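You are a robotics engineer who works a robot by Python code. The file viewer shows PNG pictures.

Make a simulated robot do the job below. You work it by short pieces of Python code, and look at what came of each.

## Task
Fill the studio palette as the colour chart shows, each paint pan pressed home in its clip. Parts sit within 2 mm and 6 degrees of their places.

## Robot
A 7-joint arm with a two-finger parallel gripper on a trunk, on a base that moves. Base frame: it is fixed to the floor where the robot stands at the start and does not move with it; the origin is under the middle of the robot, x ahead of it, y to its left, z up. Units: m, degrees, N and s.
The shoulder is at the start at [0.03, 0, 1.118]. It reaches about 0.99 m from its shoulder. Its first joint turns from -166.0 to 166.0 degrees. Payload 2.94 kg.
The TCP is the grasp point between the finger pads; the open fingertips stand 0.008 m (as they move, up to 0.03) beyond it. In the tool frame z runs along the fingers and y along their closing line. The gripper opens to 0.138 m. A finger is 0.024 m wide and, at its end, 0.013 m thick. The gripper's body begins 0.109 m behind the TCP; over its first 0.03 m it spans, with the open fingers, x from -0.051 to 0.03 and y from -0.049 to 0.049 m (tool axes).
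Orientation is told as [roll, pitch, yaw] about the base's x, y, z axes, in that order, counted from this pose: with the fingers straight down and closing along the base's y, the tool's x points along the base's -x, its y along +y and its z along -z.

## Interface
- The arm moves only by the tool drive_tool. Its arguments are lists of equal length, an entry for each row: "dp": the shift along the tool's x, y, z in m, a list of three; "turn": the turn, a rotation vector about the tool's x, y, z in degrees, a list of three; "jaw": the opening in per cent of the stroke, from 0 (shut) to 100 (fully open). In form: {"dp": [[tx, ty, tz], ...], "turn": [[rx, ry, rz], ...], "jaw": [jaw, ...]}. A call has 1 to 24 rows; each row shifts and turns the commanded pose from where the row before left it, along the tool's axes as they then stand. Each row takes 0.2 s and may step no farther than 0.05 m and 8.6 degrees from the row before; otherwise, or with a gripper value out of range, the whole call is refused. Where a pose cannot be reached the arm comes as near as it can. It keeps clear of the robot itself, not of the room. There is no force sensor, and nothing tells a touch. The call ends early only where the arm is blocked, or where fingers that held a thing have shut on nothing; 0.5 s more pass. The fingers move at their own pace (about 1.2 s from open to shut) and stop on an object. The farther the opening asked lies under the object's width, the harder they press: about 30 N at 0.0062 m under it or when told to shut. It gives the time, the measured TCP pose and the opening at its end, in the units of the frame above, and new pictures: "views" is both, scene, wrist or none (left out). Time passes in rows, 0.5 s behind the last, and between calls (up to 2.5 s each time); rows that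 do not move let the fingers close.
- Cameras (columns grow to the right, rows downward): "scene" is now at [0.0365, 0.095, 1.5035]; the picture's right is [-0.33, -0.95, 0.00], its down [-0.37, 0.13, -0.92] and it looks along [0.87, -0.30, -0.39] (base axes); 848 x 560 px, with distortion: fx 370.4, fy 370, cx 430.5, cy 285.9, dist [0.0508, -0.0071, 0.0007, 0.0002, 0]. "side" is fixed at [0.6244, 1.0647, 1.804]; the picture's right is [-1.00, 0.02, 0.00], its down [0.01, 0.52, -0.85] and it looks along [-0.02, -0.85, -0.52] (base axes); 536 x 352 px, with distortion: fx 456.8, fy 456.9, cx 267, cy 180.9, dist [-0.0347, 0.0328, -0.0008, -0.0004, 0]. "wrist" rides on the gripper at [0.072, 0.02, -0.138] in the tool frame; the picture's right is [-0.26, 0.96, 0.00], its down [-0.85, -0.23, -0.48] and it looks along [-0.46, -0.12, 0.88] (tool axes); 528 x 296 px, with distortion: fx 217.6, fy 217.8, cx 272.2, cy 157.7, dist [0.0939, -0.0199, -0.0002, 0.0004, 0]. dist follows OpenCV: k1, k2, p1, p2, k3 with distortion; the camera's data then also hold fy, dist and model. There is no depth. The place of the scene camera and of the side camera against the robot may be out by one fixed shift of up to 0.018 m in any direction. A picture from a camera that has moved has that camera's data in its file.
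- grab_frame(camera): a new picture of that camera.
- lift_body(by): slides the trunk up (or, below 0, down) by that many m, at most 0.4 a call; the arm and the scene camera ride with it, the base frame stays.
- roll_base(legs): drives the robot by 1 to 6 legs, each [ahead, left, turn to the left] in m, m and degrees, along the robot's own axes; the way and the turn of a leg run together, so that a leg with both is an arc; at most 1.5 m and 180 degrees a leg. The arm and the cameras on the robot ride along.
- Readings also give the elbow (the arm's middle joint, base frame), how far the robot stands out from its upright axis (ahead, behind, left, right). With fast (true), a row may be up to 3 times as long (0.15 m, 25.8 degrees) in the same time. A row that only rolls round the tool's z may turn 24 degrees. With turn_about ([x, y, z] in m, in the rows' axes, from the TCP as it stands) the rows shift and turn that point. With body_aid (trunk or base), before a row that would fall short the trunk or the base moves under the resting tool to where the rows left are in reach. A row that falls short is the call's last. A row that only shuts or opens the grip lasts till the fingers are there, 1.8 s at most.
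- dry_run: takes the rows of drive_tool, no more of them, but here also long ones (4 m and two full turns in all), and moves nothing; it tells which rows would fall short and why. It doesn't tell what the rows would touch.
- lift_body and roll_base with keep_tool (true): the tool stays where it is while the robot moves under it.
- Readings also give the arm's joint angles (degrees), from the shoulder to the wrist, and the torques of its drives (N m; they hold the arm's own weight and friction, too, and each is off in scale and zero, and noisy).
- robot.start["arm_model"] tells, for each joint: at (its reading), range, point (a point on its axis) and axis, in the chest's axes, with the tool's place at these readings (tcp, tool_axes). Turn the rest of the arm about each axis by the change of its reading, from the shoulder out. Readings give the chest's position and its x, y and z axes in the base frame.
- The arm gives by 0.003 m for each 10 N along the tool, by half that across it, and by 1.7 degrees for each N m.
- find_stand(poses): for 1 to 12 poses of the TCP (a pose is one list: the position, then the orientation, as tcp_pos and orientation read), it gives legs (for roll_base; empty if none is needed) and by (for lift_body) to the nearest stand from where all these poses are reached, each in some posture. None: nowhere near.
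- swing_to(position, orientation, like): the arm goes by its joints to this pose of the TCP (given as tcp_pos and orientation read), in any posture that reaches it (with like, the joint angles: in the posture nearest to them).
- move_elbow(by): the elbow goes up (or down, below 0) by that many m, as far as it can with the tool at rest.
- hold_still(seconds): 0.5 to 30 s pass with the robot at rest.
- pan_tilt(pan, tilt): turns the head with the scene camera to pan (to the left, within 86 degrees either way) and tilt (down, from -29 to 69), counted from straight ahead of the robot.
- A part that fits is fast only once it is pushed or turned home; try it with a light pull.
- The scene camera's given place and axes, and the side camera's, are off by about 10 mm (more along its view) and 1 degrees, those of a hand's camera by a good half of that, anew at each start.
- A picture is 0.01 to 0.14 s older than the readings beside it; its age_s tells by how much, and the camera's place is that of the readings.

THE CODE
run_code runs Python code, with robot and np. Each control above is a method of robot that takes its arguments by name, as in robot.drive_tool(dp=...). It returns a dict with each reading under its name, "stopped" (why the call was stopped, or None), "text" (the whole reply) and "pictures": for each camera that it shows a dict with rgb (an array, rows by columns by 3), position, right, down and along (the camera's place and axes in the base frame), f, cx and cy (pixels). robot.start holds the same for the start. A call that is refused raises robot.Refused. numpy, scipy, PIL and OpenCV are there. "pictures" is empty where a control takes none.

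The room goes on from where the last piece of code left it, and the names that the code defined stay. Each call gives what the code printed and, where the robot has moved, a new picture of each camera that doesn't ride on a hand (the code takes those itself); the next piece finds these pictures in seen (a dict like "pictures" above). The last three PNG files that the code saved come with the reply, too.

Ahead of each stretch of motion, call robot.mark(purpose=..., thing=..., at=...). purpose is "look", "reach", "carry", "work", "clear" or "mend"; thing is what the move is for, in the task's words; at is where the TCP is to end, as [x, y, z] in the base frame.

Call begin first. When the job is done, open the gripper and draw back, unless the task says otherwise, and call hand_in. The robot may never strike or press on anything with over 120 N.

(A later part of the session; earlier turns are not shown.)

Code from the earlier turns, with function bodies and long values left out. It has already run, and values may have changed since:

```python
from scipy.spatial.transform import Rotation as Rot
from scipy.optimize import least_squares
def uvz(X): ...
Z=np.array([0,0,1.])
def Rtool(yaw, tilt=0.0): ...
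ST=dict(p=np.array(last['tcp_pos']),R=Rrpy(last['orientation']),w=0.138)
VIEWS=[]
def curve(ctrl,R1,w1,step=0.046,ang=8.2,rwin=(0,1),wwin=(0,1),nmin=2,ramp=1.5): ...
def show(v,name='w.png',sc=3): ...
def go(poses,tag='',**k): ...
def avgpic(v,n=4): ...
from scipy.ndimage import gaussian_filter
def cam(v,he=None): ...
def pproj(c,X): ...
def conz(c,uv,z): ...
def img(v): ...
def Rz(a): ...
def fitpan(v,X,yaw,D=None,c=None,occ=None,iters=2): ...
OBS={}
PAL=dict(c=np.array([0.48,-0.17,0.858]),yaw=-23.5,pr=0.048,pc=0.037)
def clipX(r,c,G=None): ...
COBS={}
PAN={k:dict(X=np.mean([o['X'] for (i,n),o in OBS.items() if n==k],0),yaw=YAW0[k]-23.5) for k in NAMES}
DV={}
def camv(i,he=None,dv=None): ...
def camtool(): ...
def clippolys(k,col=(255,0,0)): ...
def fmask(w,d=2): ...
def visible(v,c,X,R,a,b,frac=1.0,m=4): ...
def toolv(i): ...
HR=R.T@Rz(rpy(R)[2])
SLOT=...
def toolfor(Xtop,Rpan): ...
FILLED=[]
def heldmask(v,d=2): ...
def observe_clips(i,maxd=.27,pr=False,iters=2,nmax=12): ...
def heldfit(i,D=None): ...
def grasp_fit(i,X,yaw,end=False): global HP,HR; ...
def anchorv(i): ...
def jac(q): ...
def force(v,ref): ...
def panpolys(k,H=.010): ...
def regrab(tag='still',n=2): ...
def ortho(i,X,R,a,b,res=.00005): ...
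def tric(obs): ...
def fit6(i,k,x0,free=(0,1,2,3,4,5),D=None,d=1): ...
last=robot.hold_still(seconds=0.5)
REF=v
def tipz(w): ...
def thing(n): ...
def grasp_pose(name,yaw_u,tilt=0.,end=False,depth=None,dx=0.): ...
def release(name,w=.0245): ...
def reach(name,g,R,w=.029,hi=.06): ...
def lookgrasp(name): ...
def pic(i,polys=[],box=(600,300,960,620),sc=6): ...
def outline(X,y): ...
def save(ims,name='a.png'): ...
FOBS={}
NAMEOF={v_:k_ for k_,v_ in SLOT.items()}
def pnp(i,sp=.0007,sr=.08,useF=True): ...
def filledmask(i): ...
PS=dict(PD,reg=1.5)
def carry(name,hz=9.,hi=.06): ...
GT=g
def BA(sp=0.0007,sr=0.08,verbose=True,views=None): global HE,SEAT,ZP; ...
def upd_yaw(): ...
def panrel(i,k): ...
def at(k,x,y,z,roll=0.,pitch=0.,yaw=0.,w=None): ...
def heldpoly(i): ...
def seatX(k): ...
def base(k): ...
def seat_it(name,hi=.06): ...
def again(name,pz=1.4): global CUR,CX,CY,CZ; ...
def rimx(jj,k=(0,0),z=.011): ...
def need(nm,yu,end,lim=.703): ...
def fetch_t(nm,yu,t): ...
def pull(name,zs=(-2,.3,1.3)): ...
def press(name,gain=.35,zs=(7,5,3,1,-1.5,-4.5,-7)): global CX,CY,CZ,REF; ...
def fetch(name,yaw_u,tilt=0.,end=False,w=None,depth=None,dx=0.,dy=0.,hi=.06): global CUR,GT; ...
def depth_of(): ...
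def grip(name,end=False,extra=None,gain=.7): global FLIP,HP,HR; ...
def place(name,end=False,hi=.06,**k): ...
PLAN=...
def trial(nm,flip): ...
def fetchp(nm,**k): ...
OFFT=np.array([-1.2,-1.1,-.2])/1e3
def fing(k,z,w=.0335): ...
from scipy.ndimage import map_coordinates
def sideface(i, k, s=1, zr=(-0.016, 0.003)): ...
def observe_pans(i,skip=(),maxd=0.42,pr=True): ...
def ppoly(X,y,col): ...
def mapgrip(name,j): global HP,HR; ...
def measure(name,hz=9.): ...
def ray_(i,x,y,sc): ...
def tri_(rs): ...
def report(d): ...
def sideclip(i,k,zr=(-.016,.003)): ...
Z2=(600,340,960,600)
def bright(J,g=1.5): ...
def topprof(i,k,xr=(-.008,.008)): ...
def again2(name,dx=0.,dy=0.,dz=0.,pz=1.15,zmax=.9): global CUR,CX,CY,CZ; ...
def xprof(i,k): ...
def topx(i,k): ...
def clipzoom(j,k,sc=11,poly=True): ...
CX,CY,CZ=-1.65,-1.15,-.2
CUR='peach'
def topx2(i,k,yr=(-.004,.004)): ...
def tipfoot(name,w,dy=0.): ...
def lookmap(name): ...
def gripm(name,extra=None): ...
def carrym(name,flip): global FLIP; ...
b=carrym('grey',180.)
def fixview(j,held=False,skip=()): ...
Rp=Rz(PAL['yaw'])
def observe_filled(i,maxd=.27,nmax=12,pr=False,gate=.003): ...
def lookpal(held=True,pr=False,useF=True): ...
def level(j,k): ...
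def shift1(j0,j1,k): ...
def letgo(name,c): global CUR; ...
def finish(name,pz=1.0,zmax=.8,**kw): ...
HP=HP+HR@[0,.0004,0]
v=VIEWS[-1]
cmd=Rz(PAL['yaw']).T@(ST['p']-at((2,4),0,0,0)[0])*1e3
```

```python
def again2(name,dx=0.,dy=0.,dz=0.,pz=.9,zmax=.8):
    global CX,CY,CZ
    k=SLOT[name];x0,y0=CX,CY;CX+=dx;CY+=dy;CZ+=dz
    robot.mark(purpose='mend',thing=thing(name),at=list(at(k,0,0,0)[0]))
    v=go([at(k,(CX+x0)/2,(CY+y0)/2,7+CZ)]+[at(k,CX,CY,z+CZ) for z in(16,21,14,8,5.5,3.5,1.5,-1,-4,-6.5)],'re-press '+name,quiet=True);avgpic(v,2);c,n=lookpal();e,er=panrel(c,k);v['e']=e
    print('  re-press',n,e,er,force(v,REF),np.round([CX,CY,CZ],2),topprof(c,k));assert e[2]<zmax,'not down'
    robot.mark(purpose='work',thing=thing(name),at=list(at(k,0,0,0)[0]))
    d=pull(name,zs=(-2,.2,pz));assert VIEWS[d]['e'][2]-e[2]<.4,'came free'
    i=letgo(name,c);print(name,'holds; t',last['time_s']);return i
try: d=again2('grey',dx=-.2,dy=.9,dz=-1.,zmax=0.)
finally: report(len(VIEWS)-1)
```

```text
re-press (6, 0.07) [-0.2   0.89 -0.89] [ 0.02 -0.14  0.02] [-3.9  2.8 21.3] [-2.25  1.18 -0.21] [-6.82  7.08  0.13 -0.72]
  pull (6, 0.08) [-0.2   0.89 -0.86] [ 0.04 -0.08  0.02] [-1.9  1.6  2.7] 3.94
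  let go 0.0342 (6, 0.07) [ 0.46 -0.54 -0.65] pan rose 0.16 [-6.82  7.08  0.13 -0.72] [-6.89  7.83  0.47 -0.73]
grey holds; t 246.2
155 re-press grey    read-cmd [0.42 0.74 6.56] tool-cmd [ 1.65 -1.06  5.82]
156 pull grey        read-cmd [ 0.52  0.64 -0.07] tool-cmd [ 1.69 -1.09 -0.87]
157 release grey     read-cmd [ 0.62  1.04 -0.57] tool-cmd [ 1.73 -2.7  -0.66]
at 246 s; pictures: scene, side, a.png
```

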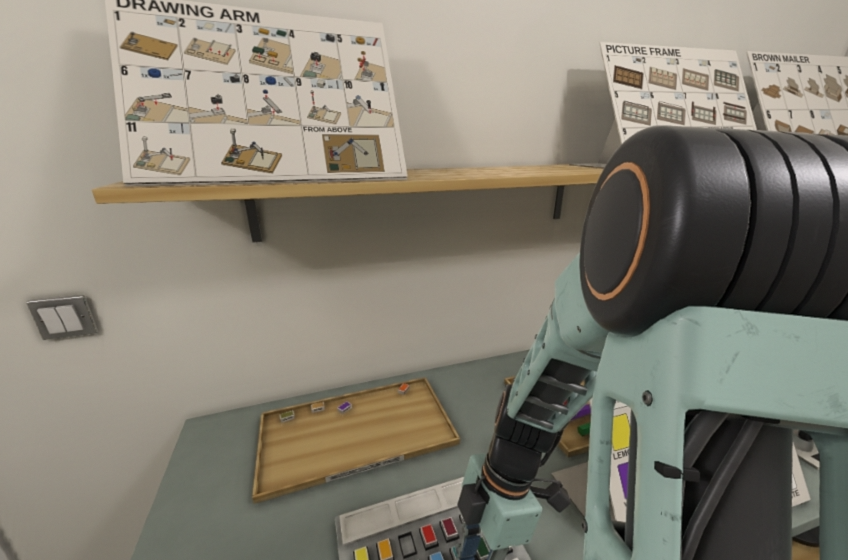

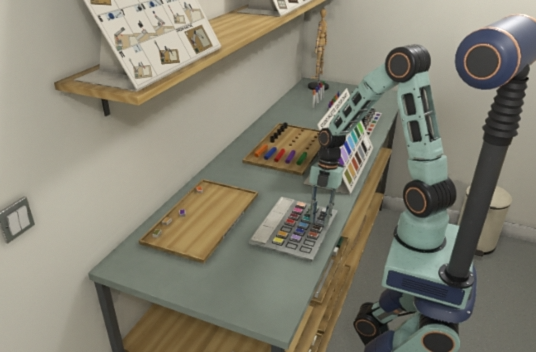

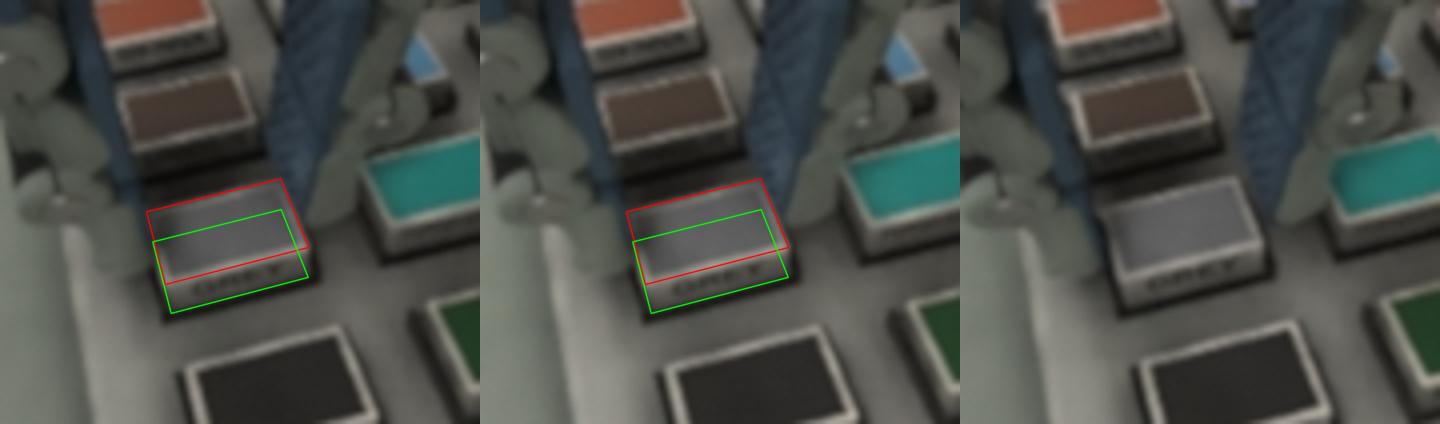

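```python
def toppress(name,yaw_u,off=(1.,-1.)):
    k=SLOT[name];R=Rtool(yaw_u-23.5,0);g=base(k)+(.011+.030)*Z-np.r_[off,0]/1e3
    robot.mark(purpose='mend',thing=thing(name),at=list(g))
    p0=ST['p'];a=g+.007*Z
    ps=curve([p0+.025*Z,p0+.04*Z,a+.035*Z,a+.02*Z,a],R,0.,rwin=(.12,.9),wwin=(.2,.3),ramp=1.8)
    ps+=[(g+z*Z/1e3,R,0.) for z in(3,-.5,-3.5,-5.5,-5.5,-1,6,14)]
    v=go(ps,'top press '+name);avgpic(v,4);return lookpal(held=False)
i,n=toppress('peach',60);print(n,(Rz(PAL['yaw']).T@(toolv(i)[0]-base((0,6)))*1e3).round(1))
for kk in ((0,6),(0,5),(1,6)): print(NAMEOF[kk].ljust(8),topx2(i,kk),topprof(i,kk),fit6(i,kk,[.5,0,10.9,0,0,0],(0,1,5),D=PS))
save([pic(i,sum([ppoly(seatX(kk),PAL['yaw'],(255,0,0))[:1] for kk in((0,6),(0,5),(1,6),(1,5))],[]),box=(300,300,1000,760),sc=6)])
```

```text
[top press peach] t=249.6 n=15 tcp=[0.4784, -0.2829, 0.9154] err_mm=[2.  1.1 0.8] err_deg=[-0.4  0.2  0.1] w=0.0 tq=[-0.41, -14.4, 0.37, -5.73, -0.06, 0.15, 0.05]  
(8, 0.08) [ 1.5 -0.5 56.1]
Traceback (most recent call last):
  File "code135", line 9, in <module>
    for kk in ((0,6),(0,5),(1,6)): print(NAMEOF[kk].ljust(8),topx2(i,kk),topprof(i,kk),fit6(i,kk,[.5,0,10.9,0,0,0],(0,1,5),D=PS))
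                                                                         ~~~~~~~^^^^^^
  File "code115", line 8, in topprof
    a=s[sl];y=ys[sl];hi=s[rf].mean();lo=a[:12].mean();t=(hi+lo)/2;n=np.argmax(a>t);out.append(np.interp(t,a[n-1:n+1],y[n-1:n+1])*1e3)
                                                                                              ~~~~~~~~~^^^^^^^^^^^^^^^^^^^^^^^^^
ValueError: array of sample points is empty
at 250 s; pictures: scene, side
```

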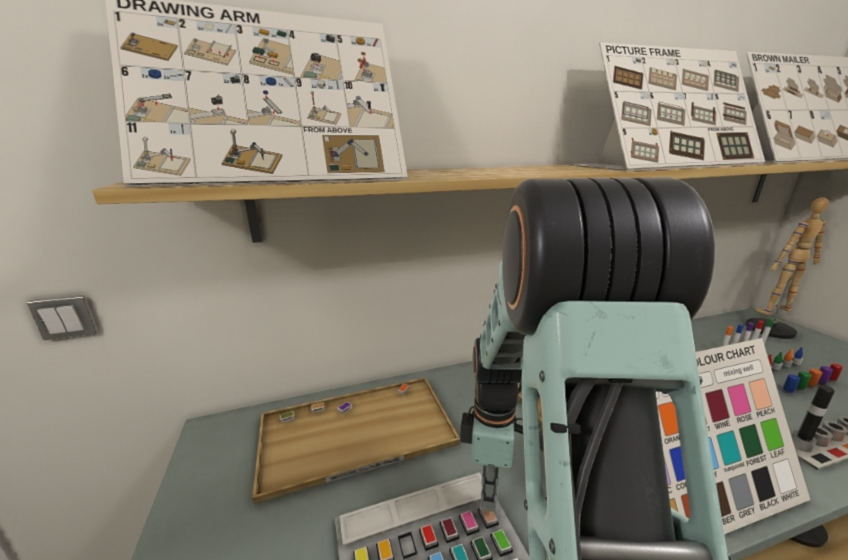

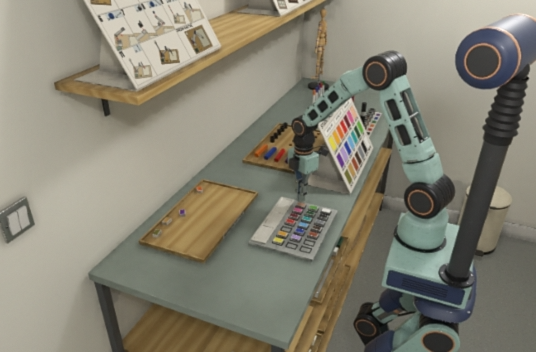

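```python
def topprof(i,k,xr=(-.008,.008)):
    v=VIEWS[i];c=camv(i);Rp=Rz(PAL['yaw']);O=seatX(k)-.0003*Z
    xs=np.linspace(*xr,30);ys=np.linspace(-.013,.013,261)
    G=np.array([[x,y,0] for y in ys for x in xs]);q=pproj(c,O+G@Rp.T);im=img(v)
    J=np.stack([map_coordinates(im[...,ch],[q[:,1],q[:,0]],order=3) for ch in range(3)],-1).reshape(len(ys),-1,3).mean(1)
    ch=J-J.mean(1,keepdims=True);u=ch[110:150].mean(0);s=ch@u/(u@u);out=[]
    for sl,rf in((slice(0,131),slice(85,105)),(slice(260,129,-1),slice(156,176))):
        a=s[sl];y=ys[sl];hi=s[rf].mean();lo=a[:12].mean();t=(hi+lo)/2;n=max(1,np.argmax(a>t));out.append(np.interp(t,a[n-1:n+1],y[n-1:n+1])*1e3)
    cc=Rp.T@(c[0]-O)
    return np.round([out[0],out[1],np.mean(out),cc[1]/cc[2]],2)
for kk in ((0,6),(1,6),(2,4)): print(NAMEOF[kk].ljust(8),topprof(i,kk),fit6(i,kk,[.5,0,10.9,0,0,0],(0,1,5),D=PS),level(i,kk))
observe_filled(i,pr=True)
save([pic(i,sum([ppoly(seatX(kk),PAL['yaw'],(255,0,0))[:1] for kk in((0,6),(0,5),(1,6),(1,5),(2,4))],[]),box=(200,300,1000,760),sc=6)])
```

```text
peach    [-9.57 13.    1.71 -0.32] (array([ 0.33, -0.13, -0.81]), np.float64(4.2)) [120 118 115 111 105  99  94  90  87  85  82  79  75  69  62  55  48  44  42]
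leaf     [-7.85  8.28  0.21 -0.32] (array([0.3 , 0.02, 0.17]), np.float64(4.5)) [161 161 156 147 135 123 112 103  97  93  90  86  80  73  65  56  48  43  41]
grey     [-13.    13.     0.    -0.72] (array([-0.03, -0.03,  0.25]), np.float64(4.7)) [148 165 170 152 120  91  75  70  70  72  73  70  61  46  32  28  41  61  79]
    leaf [0.04 0.02] 0.1 4.8 cam [ -7. -58. 184.]
    forest [-0.14 -0.14] -0.1 4.9 cam [ -7. -95. 184.]
    turq [-0.04 -0.04] -0.1 4.7 cam [  -7. -133.  184.]
    white [0.05 0.04] -0.3 3.9 cam [ 40. -58. 184.]
    black [-0.02  0.03] -0.2 5.0 cam [ 40. -95. 184.]
    grey [-0.01 -0.05] 0.1 4.7 cam [  40. -133.  184.]
    sky [0.11 0.05] -0.4 5.2 cam [  -7. -170.  184.]
    umber [-0.06  0.06] -0.5 5.7 cam [  40. -170.  184.]
at 250 s; pictures: a.png
```

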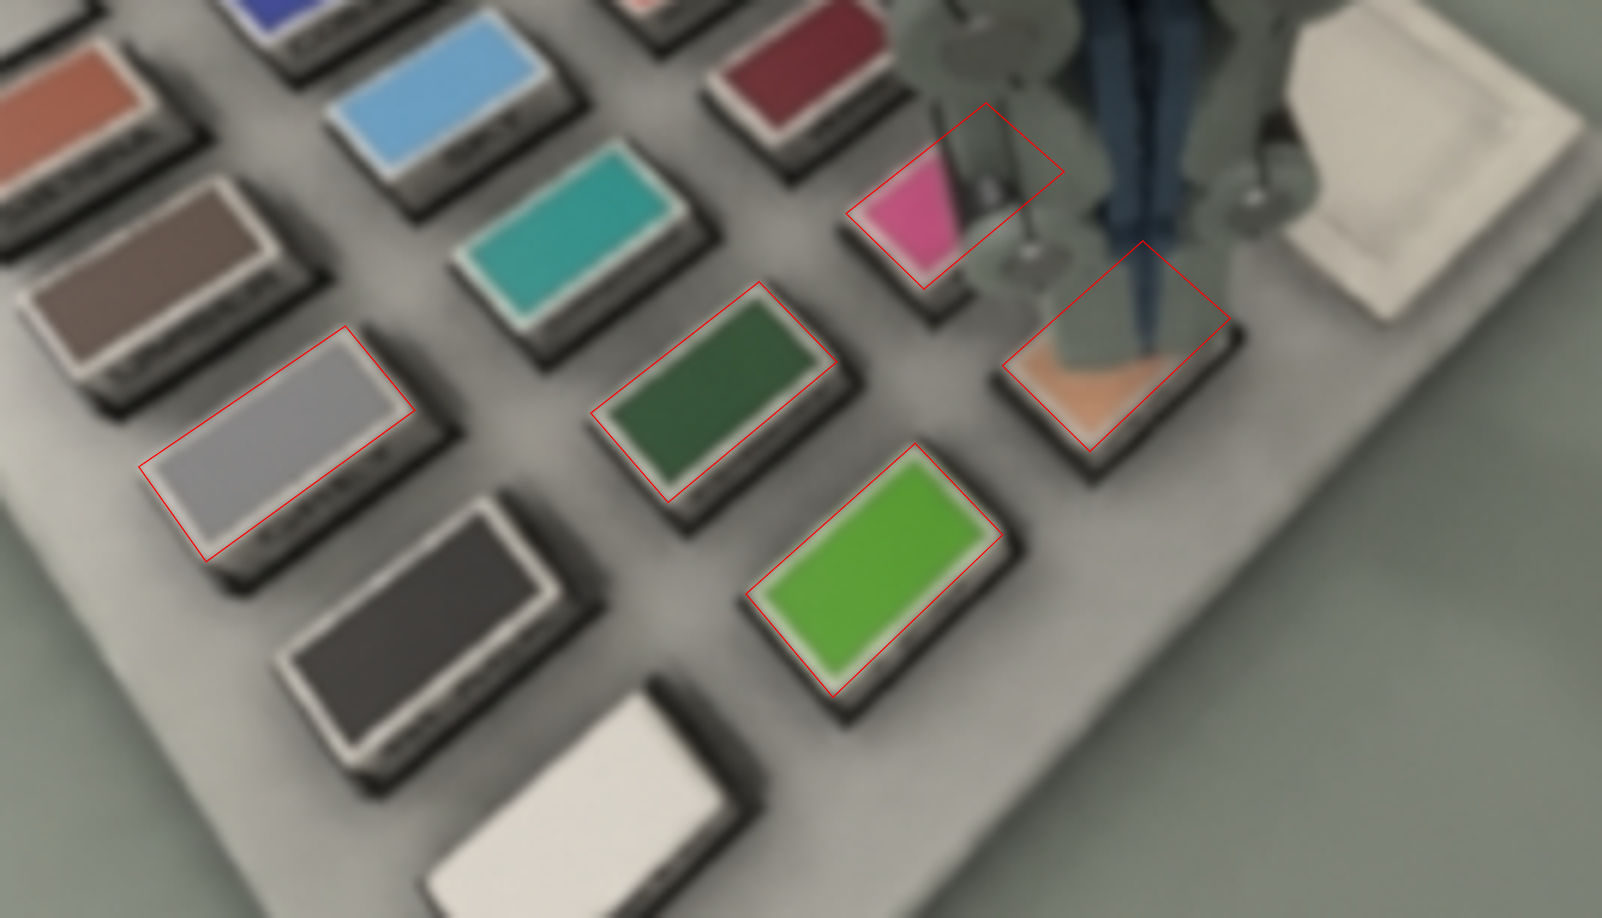

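```python
FILLED.append((0,6))
for n_ in('violet','sand','olive'):
    yu,t,end,dep,dx=PLAN[n_];PLAN[n_]=(yu,t+.3,end,.0028,.008)
i,b=fetchp('violet',w=.039);lookmap('violet');show(VIEWS[i],sc=2)
```

```text
[at violet] t=252.8 n=14 tcp=[0.898, -0.2434, 0.8962] err_mm=[ 1.5  0.2 -0.1] err_deg=[-0.3 -0.   0. ] w=0.0389 tq=[0.24, -24.7, 0.9, -7.87, 0.24, -0.84, 0.0]  
  pnp (1, 0.02) tool-cmd [ 1.4 -1.1 -0.7] [-0.18 -0.05  0.18] pan-map [0.8 1.1 0. ] -0.1 e 7.9 in tool [ 9.3  1.4 27.5]
  target-tool [-2.6 -0.   0.5] tool-read [-0.1 -1.3 -0.6]
at 253 s; pictures: scene, side, a.png, w.png
```

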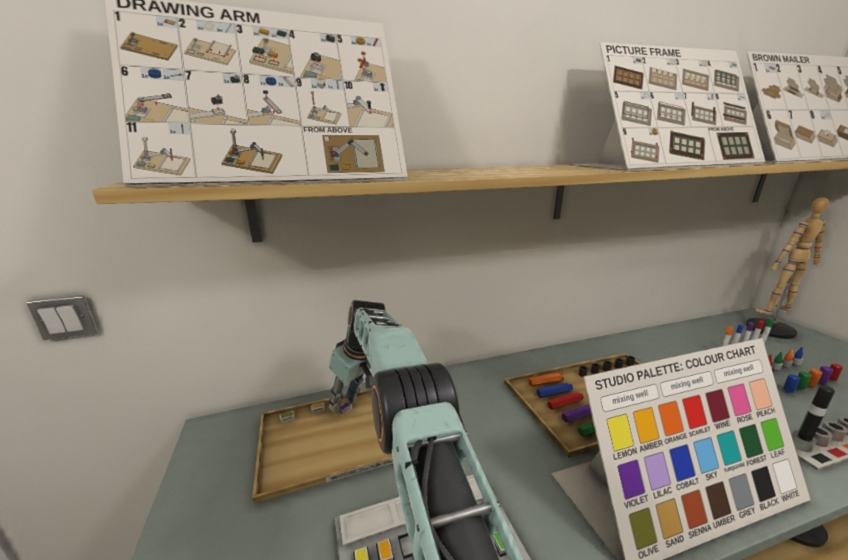

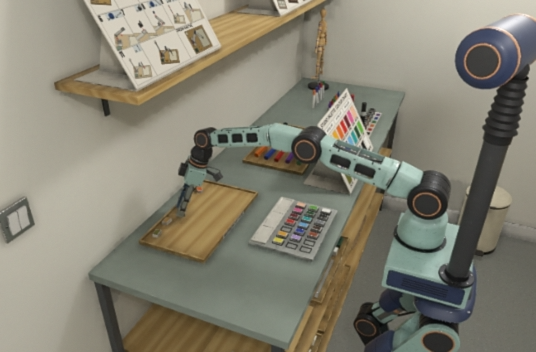

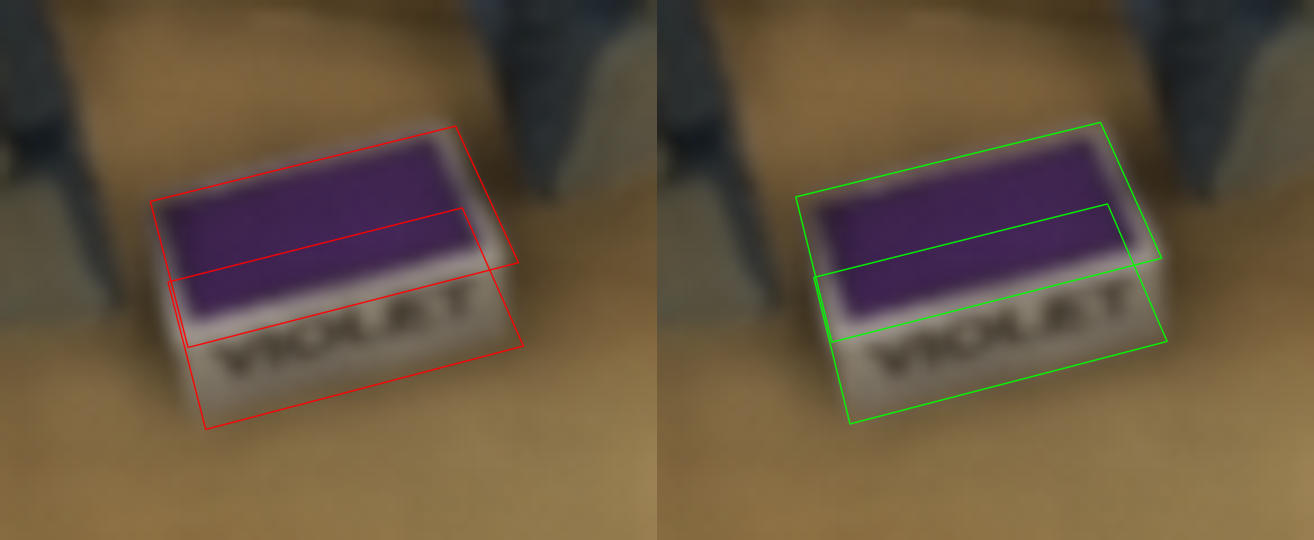

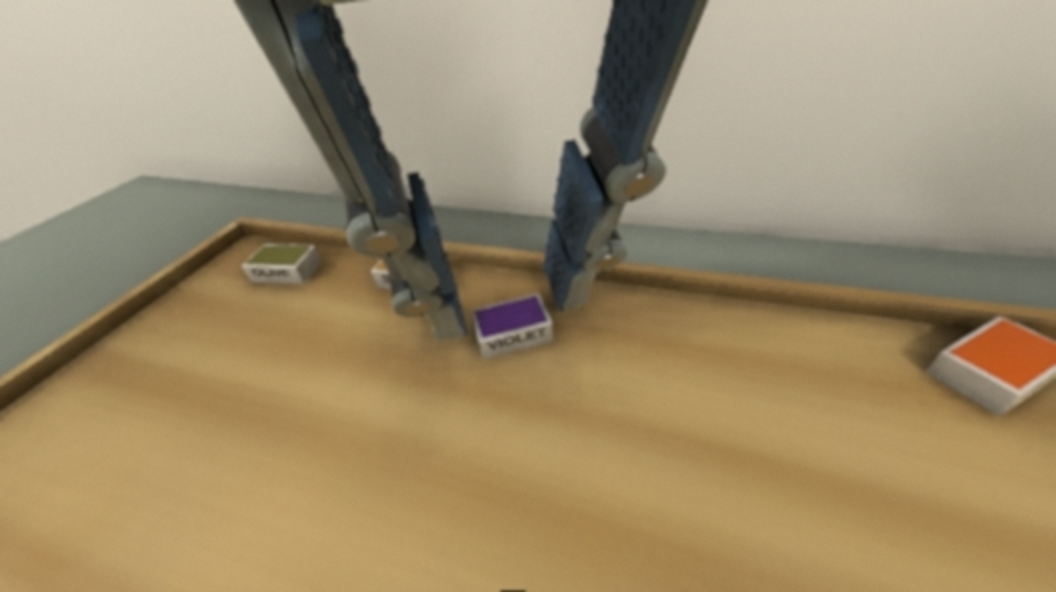

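```python
def usefit(name):
    i=len(VIEWS)-1;bb=VIEWS[i]['pan'];OBS[i,name]=dict(X=bb[0],yaw=bb[1],e=bb[2],px=pproj(camv(i),bb[0])[0]);n=pnp(i);p,R=toolv(i)
    print('  pnp',n,'target-tool',((GT-p)*1e3).round(1),'tool-read',((p-VIEWS[i]['p'])*1e3).round(1))
def facefix(name):
    global HP
    i=len(VIEWS)-1;v=VIEWS[i];k=SLOT[name];J,zs=sideface(i,k,zr=(-.018,.001));a=J[:,60:320].mean((1,2));g=-np.gradient(gaussian_filter(a,5));m=(zs<-.008)&(zs>-.0155)
    w=np.clip(g[m]-.5*g[m].max(),0,None);ze=(w*zs[m]).sum()/w.sum();cc=HR.T@(camtool()[0]-HP);tn=(abs(cc[1])-.0095)/(cc[2]+.011)
    dy=np.sign(cc[1])*(-.01105-ze)*tn;assert abs(dy)<.002;HP=HP+HR@[0,dy,0]
    cmd=Rz(PAL['yaw']).T@(ST['p']-at(k,0,0,0)[0])*1e3;v['off']=panrel(i,k)[0]-cmd;print('  bottom edge',round(ze*1e3,2),'dy',round(dy*1e3,2),'pan',panrel(i,k)[0],'off',v['off'].round(2))
def finish(name,pz=.9,zmax=.9,**kw):
    global CX,CY
    c=press(name,**kw);e=VIEWS[c]['e'];print('  ',topprof(c,SLOT[name]),level(c,SLOT[name]) if ST['w']>.02 else '')
    assert e[2]<zmax,'not down'
    CX+=.7*(e[0]-REF['off'][0]-CX);CY+=.85*(e[1]-REF['off'][1]-CY)
    d=pull(name,zs=(-2,.2,pz));assert VIEWS[d]['e'][2]-e[2]<.4,'came free'
    i=letgo(name,c);print(name,'holds; t',last['time_s']);return i
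usefit('violet');j=gripm('violet',extra=-.0003*Z)
assert -depth_of()[0][2]>1.3
b=carrym('violet',180.);facefix('violet')
```

```text
pnp (2, 0.05) target-tool [-0.8  1.1 -0.5] tool-read [-1.9 -2.4  0.4]
  grip w 0.0301 0 corr [-0.4 -0.1 -0.7] 2 [ -0.06 -24.77   0.81  -7.59   0.26  -0.71   0.03] tool-cmd [ 1.3 -0.2  1.7] tool-read [-0.  -0.1  2.2]
  in hand [ 7.3   0.32 30.23] yaw off 1.1 e 7.7 moved 3.62
  tip corners in pan frame [[-0.0, 4.4, -1.6], [0.0, -17.8, 7.6]]
  by map [10.65  0.   28.85] [[-0.0, 0.8, -1.6], [0.0, -21.4, 7.6]]
  face [137 117  99  94  93  95 104 110 108 101  93  87  86  89  93  97 100 103 105]
  hover w 0.0301 (3, 0.04) [1.8  0.92 8.73] [-0.16 -0.18  0.09] off [ 2.4   0.42 -0.47] held [-0.24  0.18  0.  ] 3.2 11.1
  face [137 117  99  94  93  95 104 110 108 101  93  87  86  89  93  97 100 103 105]
  face [133 111  94  91  93  99 110 119 120 110  90  69  60  60  63  66  69  71  73]
Traceback (most recent call last):
  File "code138", line 19, in <module>
    b=carrym('violet',180.);facefix('violet')
                            ~~~~~~~^^^^^^^^^^
  File "code138", line 8, in facefix
    dy=np.sign(cc[1])*(-.01105-ze)*tn;assert abs(dy)<.002;HP=HP+HR@[0,dy,0]
                                             ^^^^^^^^^^^^
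AssertionError
at 257 s; pictures: scene, side, a.png, w.png
```

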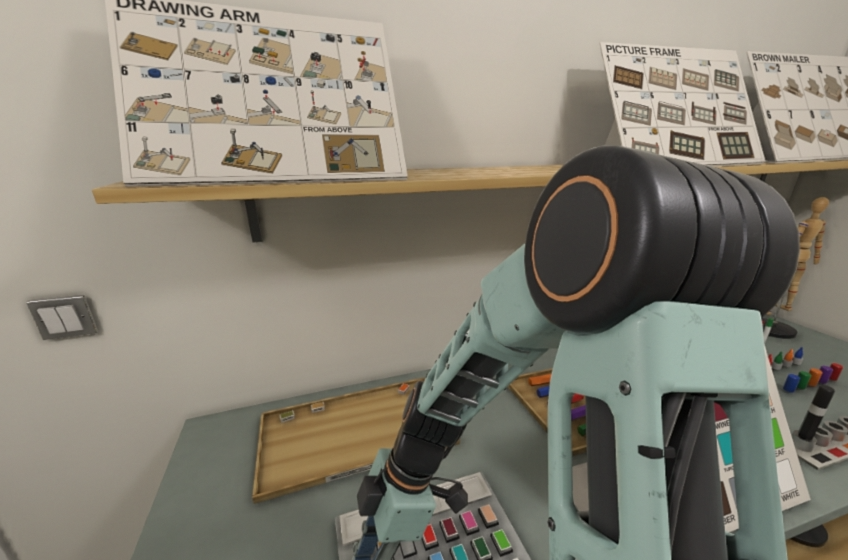

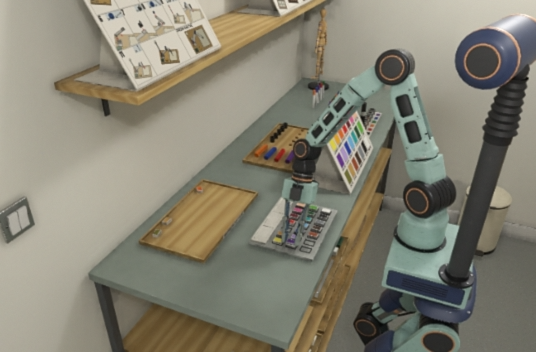

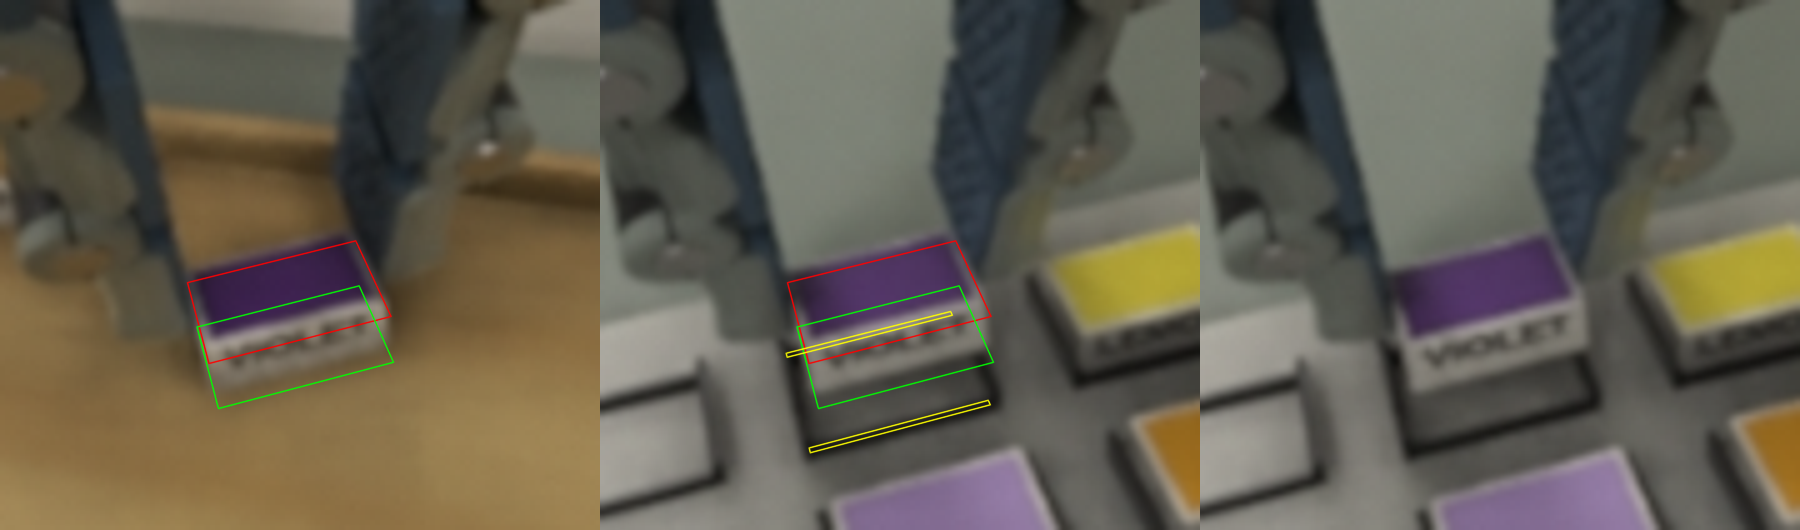

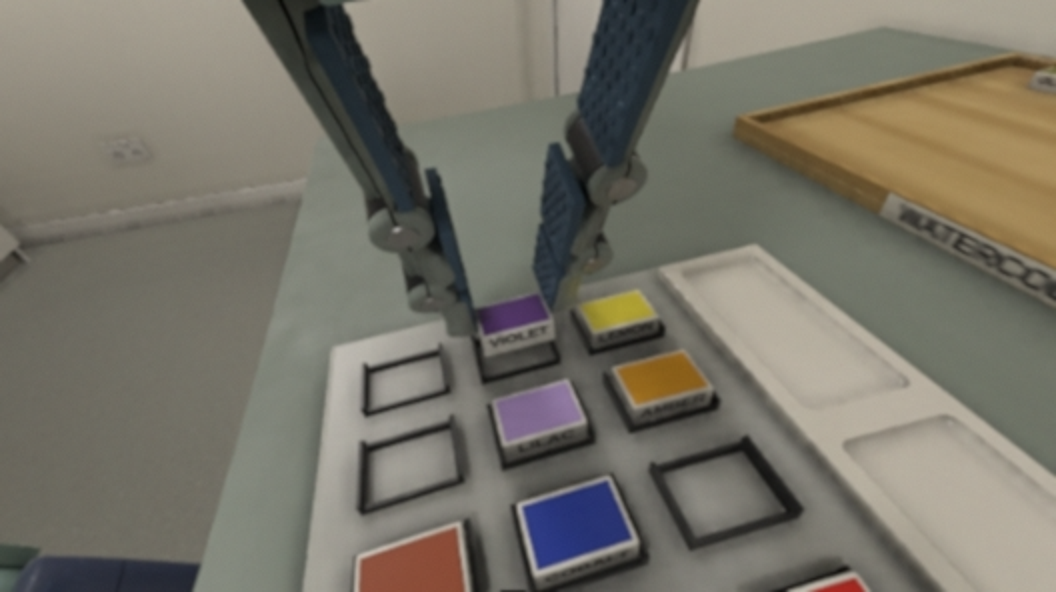

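```python
def observe_filled(i,maxd=.27,nmax=12,pr=False,gate=.003):
    v=VIEWS[i];c=camv(i);p=toolv(i)[0];n=0
    for k in sorted(FILLED,key=lambda k:np.linalg.norm(clipX(*k)-p)):
        X=seatX(k);FOBS.pop((i,k),None)
        if n>=nmax or np.linalg.norm(X-c[0])>maxd or not visible(v,c,X,Rz(PAL['yaw']),.016,.0105,frac=.85): continue
        X2,y,e=fitpan(v,X,PAL['yaw'],D=PS,c=c,occ=v['occ'])
        if pr: print('   ',NAMEOF[k],(Rz(PAL['yaw']).T@(X2-X)*1e3)[:2].round(2),round(y-PAL['yaw'],1),round(e,1),'cam',(Rz(PAL['yaw']).T@(c[0]-X)*1e3).round())
        if e<16 and np.linalg.norm(X2-X)<gate: FOBS[i,k]=dict(X=X2,e=e,px=pproj(c,X2)[0],yaw=y);n+=1
def chain(i,j):
    """pose of view j from that of view i: the background's picture motion, with the commanded shift as a prior"""
    vi,vj=VIEWS[i],VIEWS[j];ci=camv(i);cj=cam(vj);d0=vj['cp']-vi['cp']
    A=gaussian_filter(img(vi),(1,1,0));B=gaussian_filter(img(vj),(1,1,0));g=np.hypot(*np.gradient(A.mean(2)))
    m=(g>3)&~fmask(vi['w'],9)&~fmask(vj['w'],9);m[:8]=m[-8:]=False;m[:,:8]=m[:,-8:]=False
    px=np.argwhere(m)[:,::-1].astype(float);X=conz(ci,px,.863);uv=uvz(X);p=toolv(i)[0]
    ok=(uv[:,0]<.975)&(uv[:,0]>.7)&(uv[:,1]<.335)&(uv[:,1]>-.105)&(np.linalg.norm(X[:,:2]-p[:2],axis=1)>.045);X=X[ok];px=px[ok]
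    a=np.stack([map_coordinates(A[...,c_],px.T[::-1],order=1) for c_ in range(3)],-1)
    def pose(x): return (ci[0]+d0+x[:3]/1e3,Rot.from_rotvec(x[3:6],degrees=True).as_matrix()@ci[1])
    def f(x):
        q=pproj(pose(x),X);b_=np.stack([map_coordinates(B[...,c_],q.T[::-1],order=1) for c_ in range(3)],-1)
        return np.r_[(b_*(1+x[6])-a).ravel()/12,x[:3]/.7,x[3:6]/.08]
    o=least_squares(f,np.zeros(7),loss='soft_l1',x_scale=[1,1,1,.1,.1,.1,.05]);c=pose(o.x)
    DV[j]=np.r_[c[0]-cj[0],Rot.from_matrix(c[1]@cj[1].T).as_rotvec()]
    print('  chain',len(X),o.x.round(2),'tool moved',((toolv(j)[0]-toolv(i)[0])*1e3).round(2),'tool-read',((toolv(j)[0]-vj['p'])*1e3).round(2))
chain(j-1,j);mapgrip('violet',j);print('  face',np.round(sideface(j,None)[0][::10,60:320].mean((1,2))).astype(int))
measure('violet');facefix('violet');observe_filled(b,pr=True);print(depth_of())
save([pic(b,heldpoly(b)+clippolys(SLOT['violet'],(255,255,0))[4::2],sc=6)])
```

```text
chain 7720 [ 0.09 -0.6  -0.29  0.04 -0.08  0.03 -0.01] tool moved [-0.18 -0.53 -0.76] tool-read [-1.57 -2.54  0.65]
  by map [ 8.34  0.   28.18] [[-0.0, 2.7, -3.1], [0.0, -19.5, 6.1]]
  face [137 117  99  94  93  95 104 110 108 101  93  87  86  89  93  97 100 103 105]
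  hover w 0.0301 (4, 0.08) [ 1.77  2.72 10.44] [-0.19 -0.35  0.1 ] off [2.37 2.22 1.24] held [0.25 0.15 0.  ] 0.1 6.2
  bottom edge -10.75 dy -0.26 pan [ 1.77  2.97 10.44] off [ 2.46  0.3  -0.27]
    lilac [0.02 0.05] 0.3 4.8 cam [-18. -88. 138.]
    lemon [-0.06 -0.16] 0.9 4.3 cam [ -65. -125.  138.]
    amber [0.08 0.09] -0.3 4.3 cam [-65. -88. 138.]
    cobalt [-0.05 -0.01] 0.1 4.7 cam [-18. -51. 138.]
[[ -0.    2.9  -3.1]
 [  0.  -19.2   6.1]]
at 257 s; pictures: a.png
```

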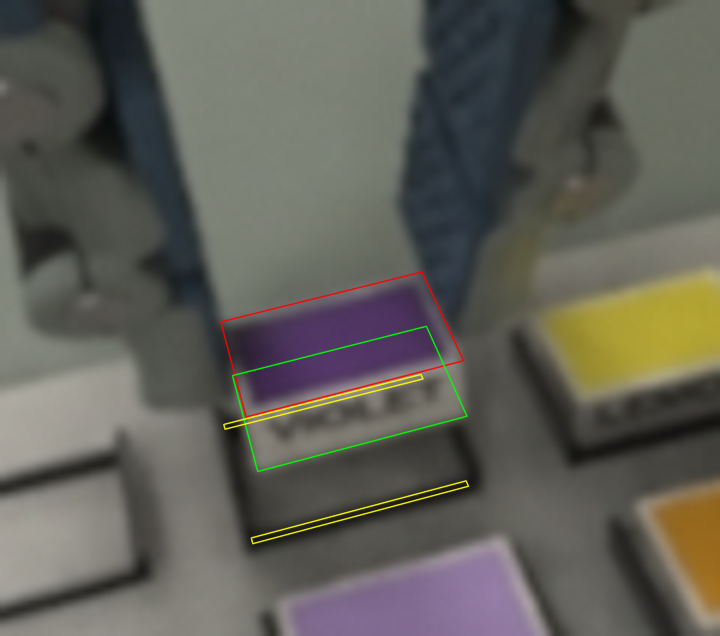

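```python
VIEWS[j]['HP']=HP.copy()
try: d=finish('violet',gain=.9,zs=(8,6,4,2,-.5,-4,-6.5))
finally: report(len(VIEWS)-1)
```

```text
press (3, 0.04) [ 0.09  0.65 -0.36] [ 0.05 -0.13  0.09] [-4.8  1.2 21.4] 3.92 cmd [-2.27 -0.37  0.26]
   [-7.26  8.36  0.55 -1.01] [ 82 105 130 130 105  79  67  64  63  65  70  67  54  36  23  26  41  59  70]
  pull (3, 0.05) [ 0.07  0.63 -0.33] [ 0.03 -0.07  0.09] [-2.   2.2  1.4] 3.96
  let go 0.0342 (3, 0.02) [ 1.5  -1.16 -0.49] pan rose -0.08 [-7.26  8.36  0.55 -1.01] [-7.35  8.23  0.44 -1.01]
violet holds; t 259.7
162 press violet     read-cmd [1.45 1.95 6.33] tool-cmd [ 2.49 -0.01  5.87]
163 pull violet      read-cmd [ 1.36  1.26 -0.45] tool-cmd [ 2.32 -0.62 -0.87]
164 release violet   read-cmd [ 2.06 -0.14 -0.75] tool-cmd [ 3.13 -2.63 -1.01]
at 260 s; pictures: scene, side, a.png
```

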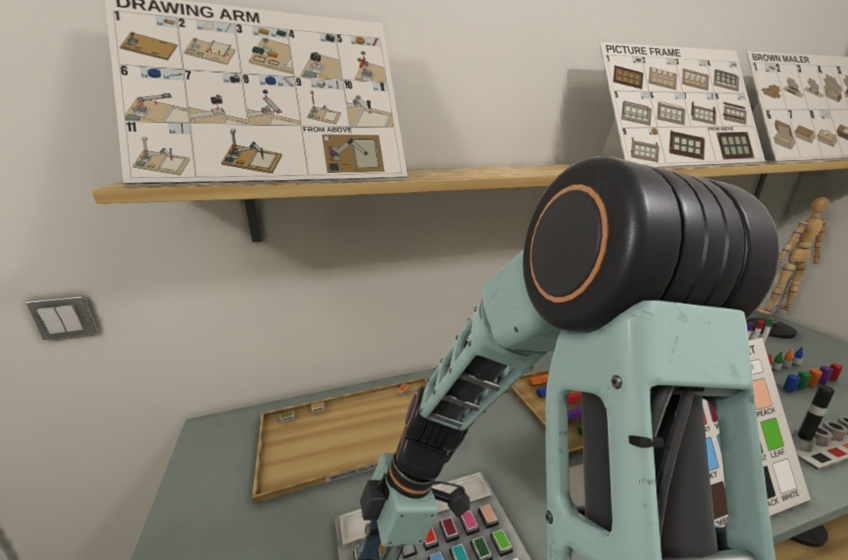

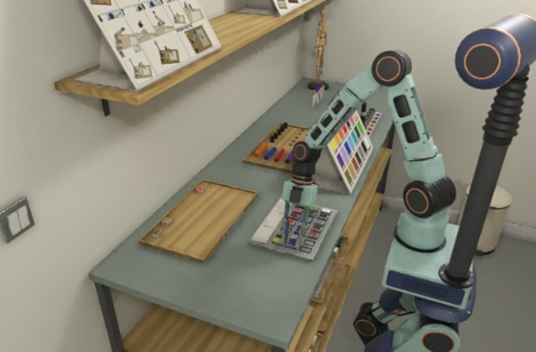

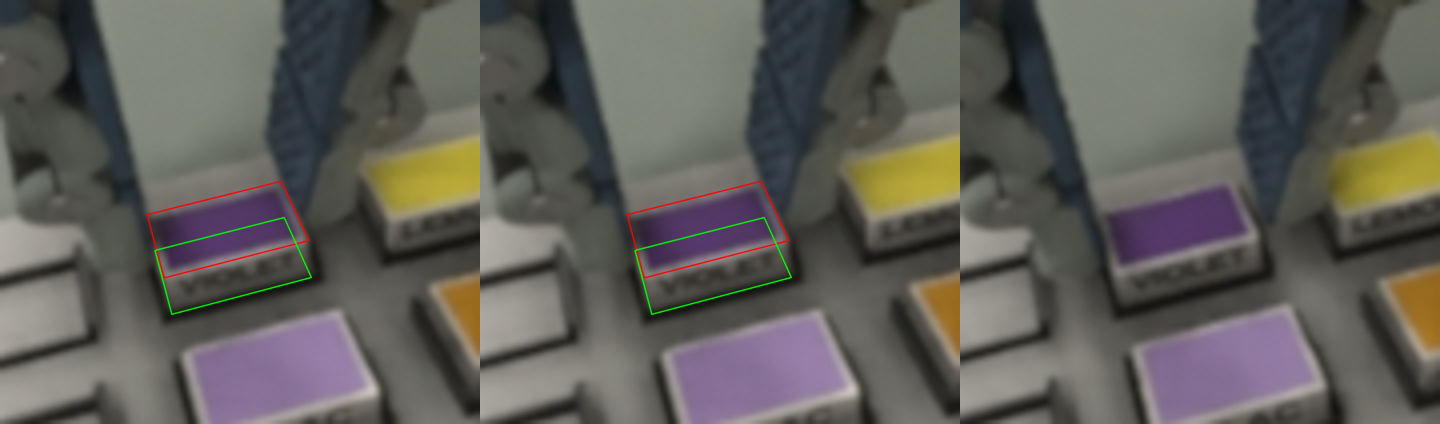

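```python
def reach(name,g,R,w=.029,hi=.06):
    robot.mark(purpose='reach',thing=thing(name),at=list(g))
    p0=ST['p'];g=g-OFFT;a=g+.012*Z
    ps=curve([p0+.04*Z+AWAY,p0+hi*Z,a+hi*Z,a+.04*Z,a],R,w,rwin=(.05,.93),wwin=(.15,.2),ramp=1.8)
    ps+=[(g+.005*Z,R,w),(g,R,w)]
    v=go(ps,'at '+name);avgpic(v,3);return lookgrasp(name)
AWAY=-.006*Rz(PAL['yaw'])[:,0];OFFT=np.array([-.4,-1.1,-.3])/1e3
i,b=fetchp('sand',w=.039);lookmap('sand');show(VIEWS[i],sc=2)
```

```text
[at sand] t=263.4 n=16 tcp=[0.9415, -0.1942, 0.8977] err_mm=[-0.1 -0.9  1.3] err_deg=[-0.2  0.1  0. ] w=0.0394 tq=[0.06, -24.92, -0.85, -7.62, -0.08, -1.02, 0.01]  
  pnp (1, 0.02) tool-cmd [-0.7 -1.2  0.6] [-0.32  0.17 -0.1 ] pan-map [ 0.  -0.3  0. ] 0.3 e 6.9 in tool [ 8.3  0.1 29.6]
  target-tool [ 0.3  0.1 -0.9] tool-read [-0.5 -0.3 -0.8]
at 263 s; pictures: scene, side, a.png, w.png
```

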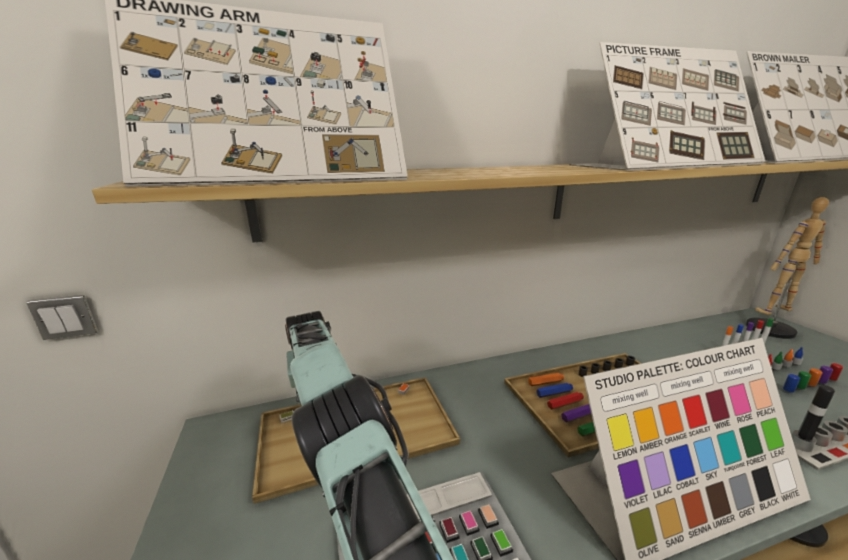

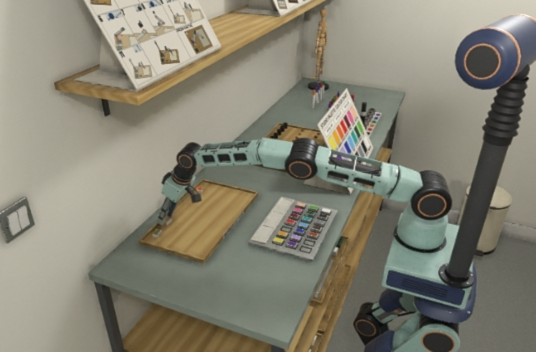

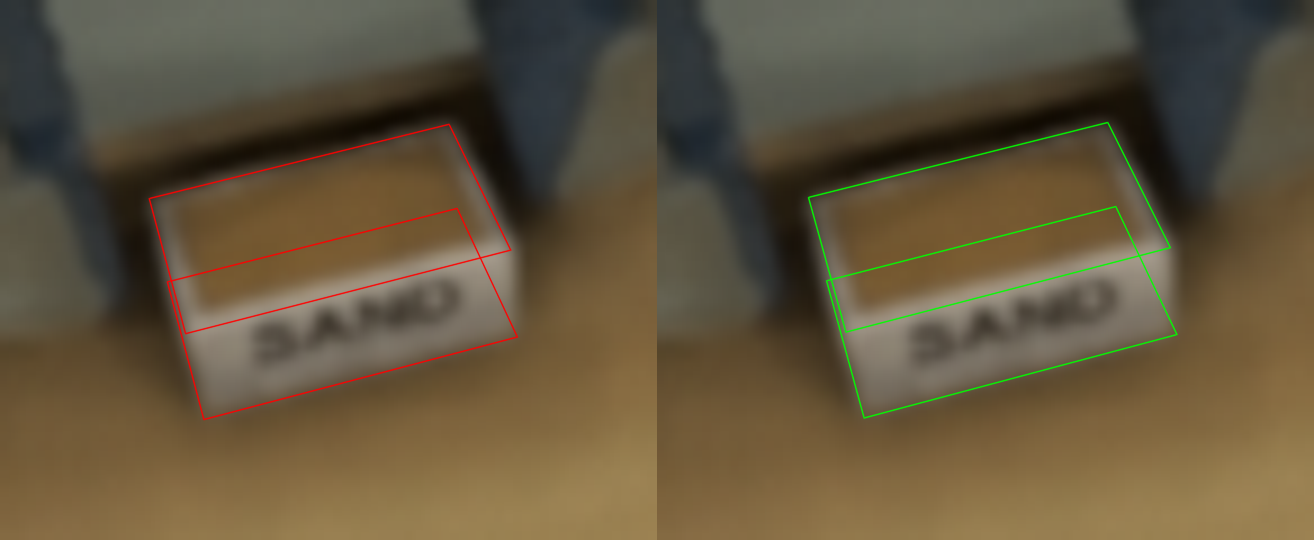

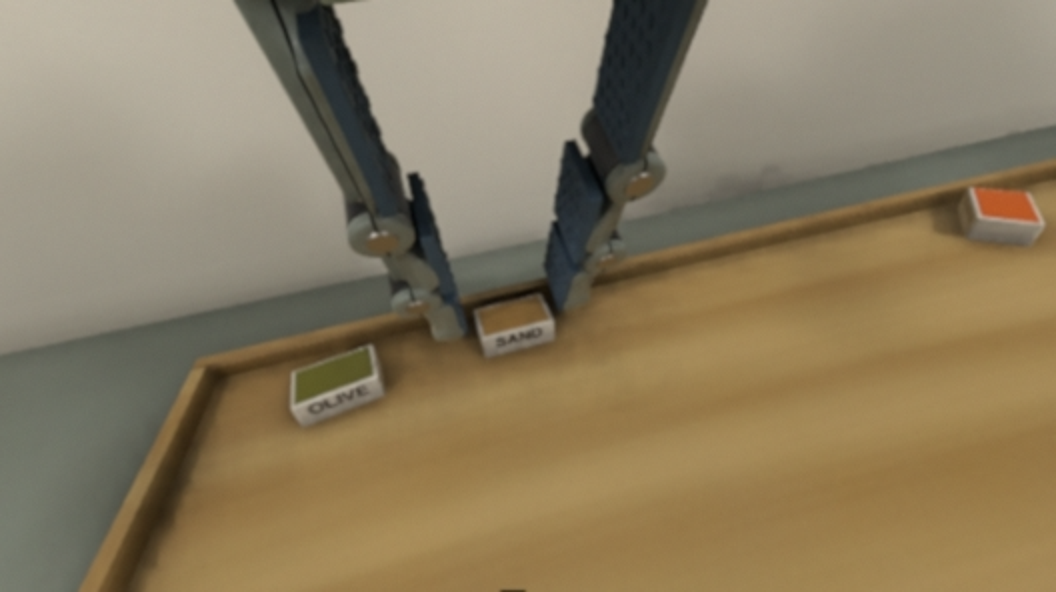

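```python
def gripm(name,extra=None):
    VIEWS[-1]['pan']=(PAN[name]['X'].copy(),PAN[name]['yaw'],5.)
    j=grip(name,end=True,extra=extra);chain(j-1,j);mapgrip(name,j)
    print('  face',np.round(sideface(j,None)[0][::10,60:320].mean((1,2))).astype(int))
    save([pic(j,heldpoly(j),box=(660,400,880,580),sc=9)]);return j
usefit('sand');j=gripm('sand',extra=-.0003*Z)
assert 1.4<-depth_of()[0][2]<3.6
OFFP=np.array([2.2,-.2,-.4])
b=carrym('sand',180.);facefix('sand')
```

```text
pnp (2, 0.03) target-tool [-0.1  0.1 -0.4] tool-read [-0.1 -0.3 -1.2]
  grip w 0.03 (1, 0.02) corr [-0.1  0.  -0.6] 2 [  0.06 -24.51  -0.59  -7.42  -0.05  -1.07  -0.02] tool-cmd [-1.8 -1.9  1.1] tool-read [-1.6 -2.1  0.4]
  in hand [ 7.57  0.28 29.89] yaw off 2.2 e 7.3 moved 0.01
  tip corners in pan frame [[-0.0, 4.0, -2.0], [0.0, -17.7, 8.2]]
  chain 8470 [-0.73 -0.64  0.23  0.05 -0.01  0.02 -0.06] tool moved [-0.8  -0.48 -0.42] tool-read [-0.81 -1.86 -0.43]
  by map [ 7.87  0.   28.84] [[-0.0, 3.2, -2.8], [0.0, -18.5, 7.4]]
  face [ 90 106 131 146 137 117 104  99  97 105 116 120 116 104  88  78  77  80  84]
  hover w 0.03 (7, 0.12) [ 1.02 -1.03  8.97] [-0.15 -0.08 -0.14] off [ 3.22 -1.23 -0.43] held [0.35 0.46 0.  ] 0.9 6.6
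  face [ 90 106 131 146 137 117 104  99  97 105 116 120 116 104  88  78  77  80  84]
  face [ 93 102 121 132 123 103  90  86  87  94 106 112 110  98  74  52  45  48  50]
  bottom edge -10.96 dy -0.09 pan [ 1.02 -0.94  8.97] off [ 3.22 -1.23 -0.43]
at 268 s; pictures: scene, side, a.png, w.png
```

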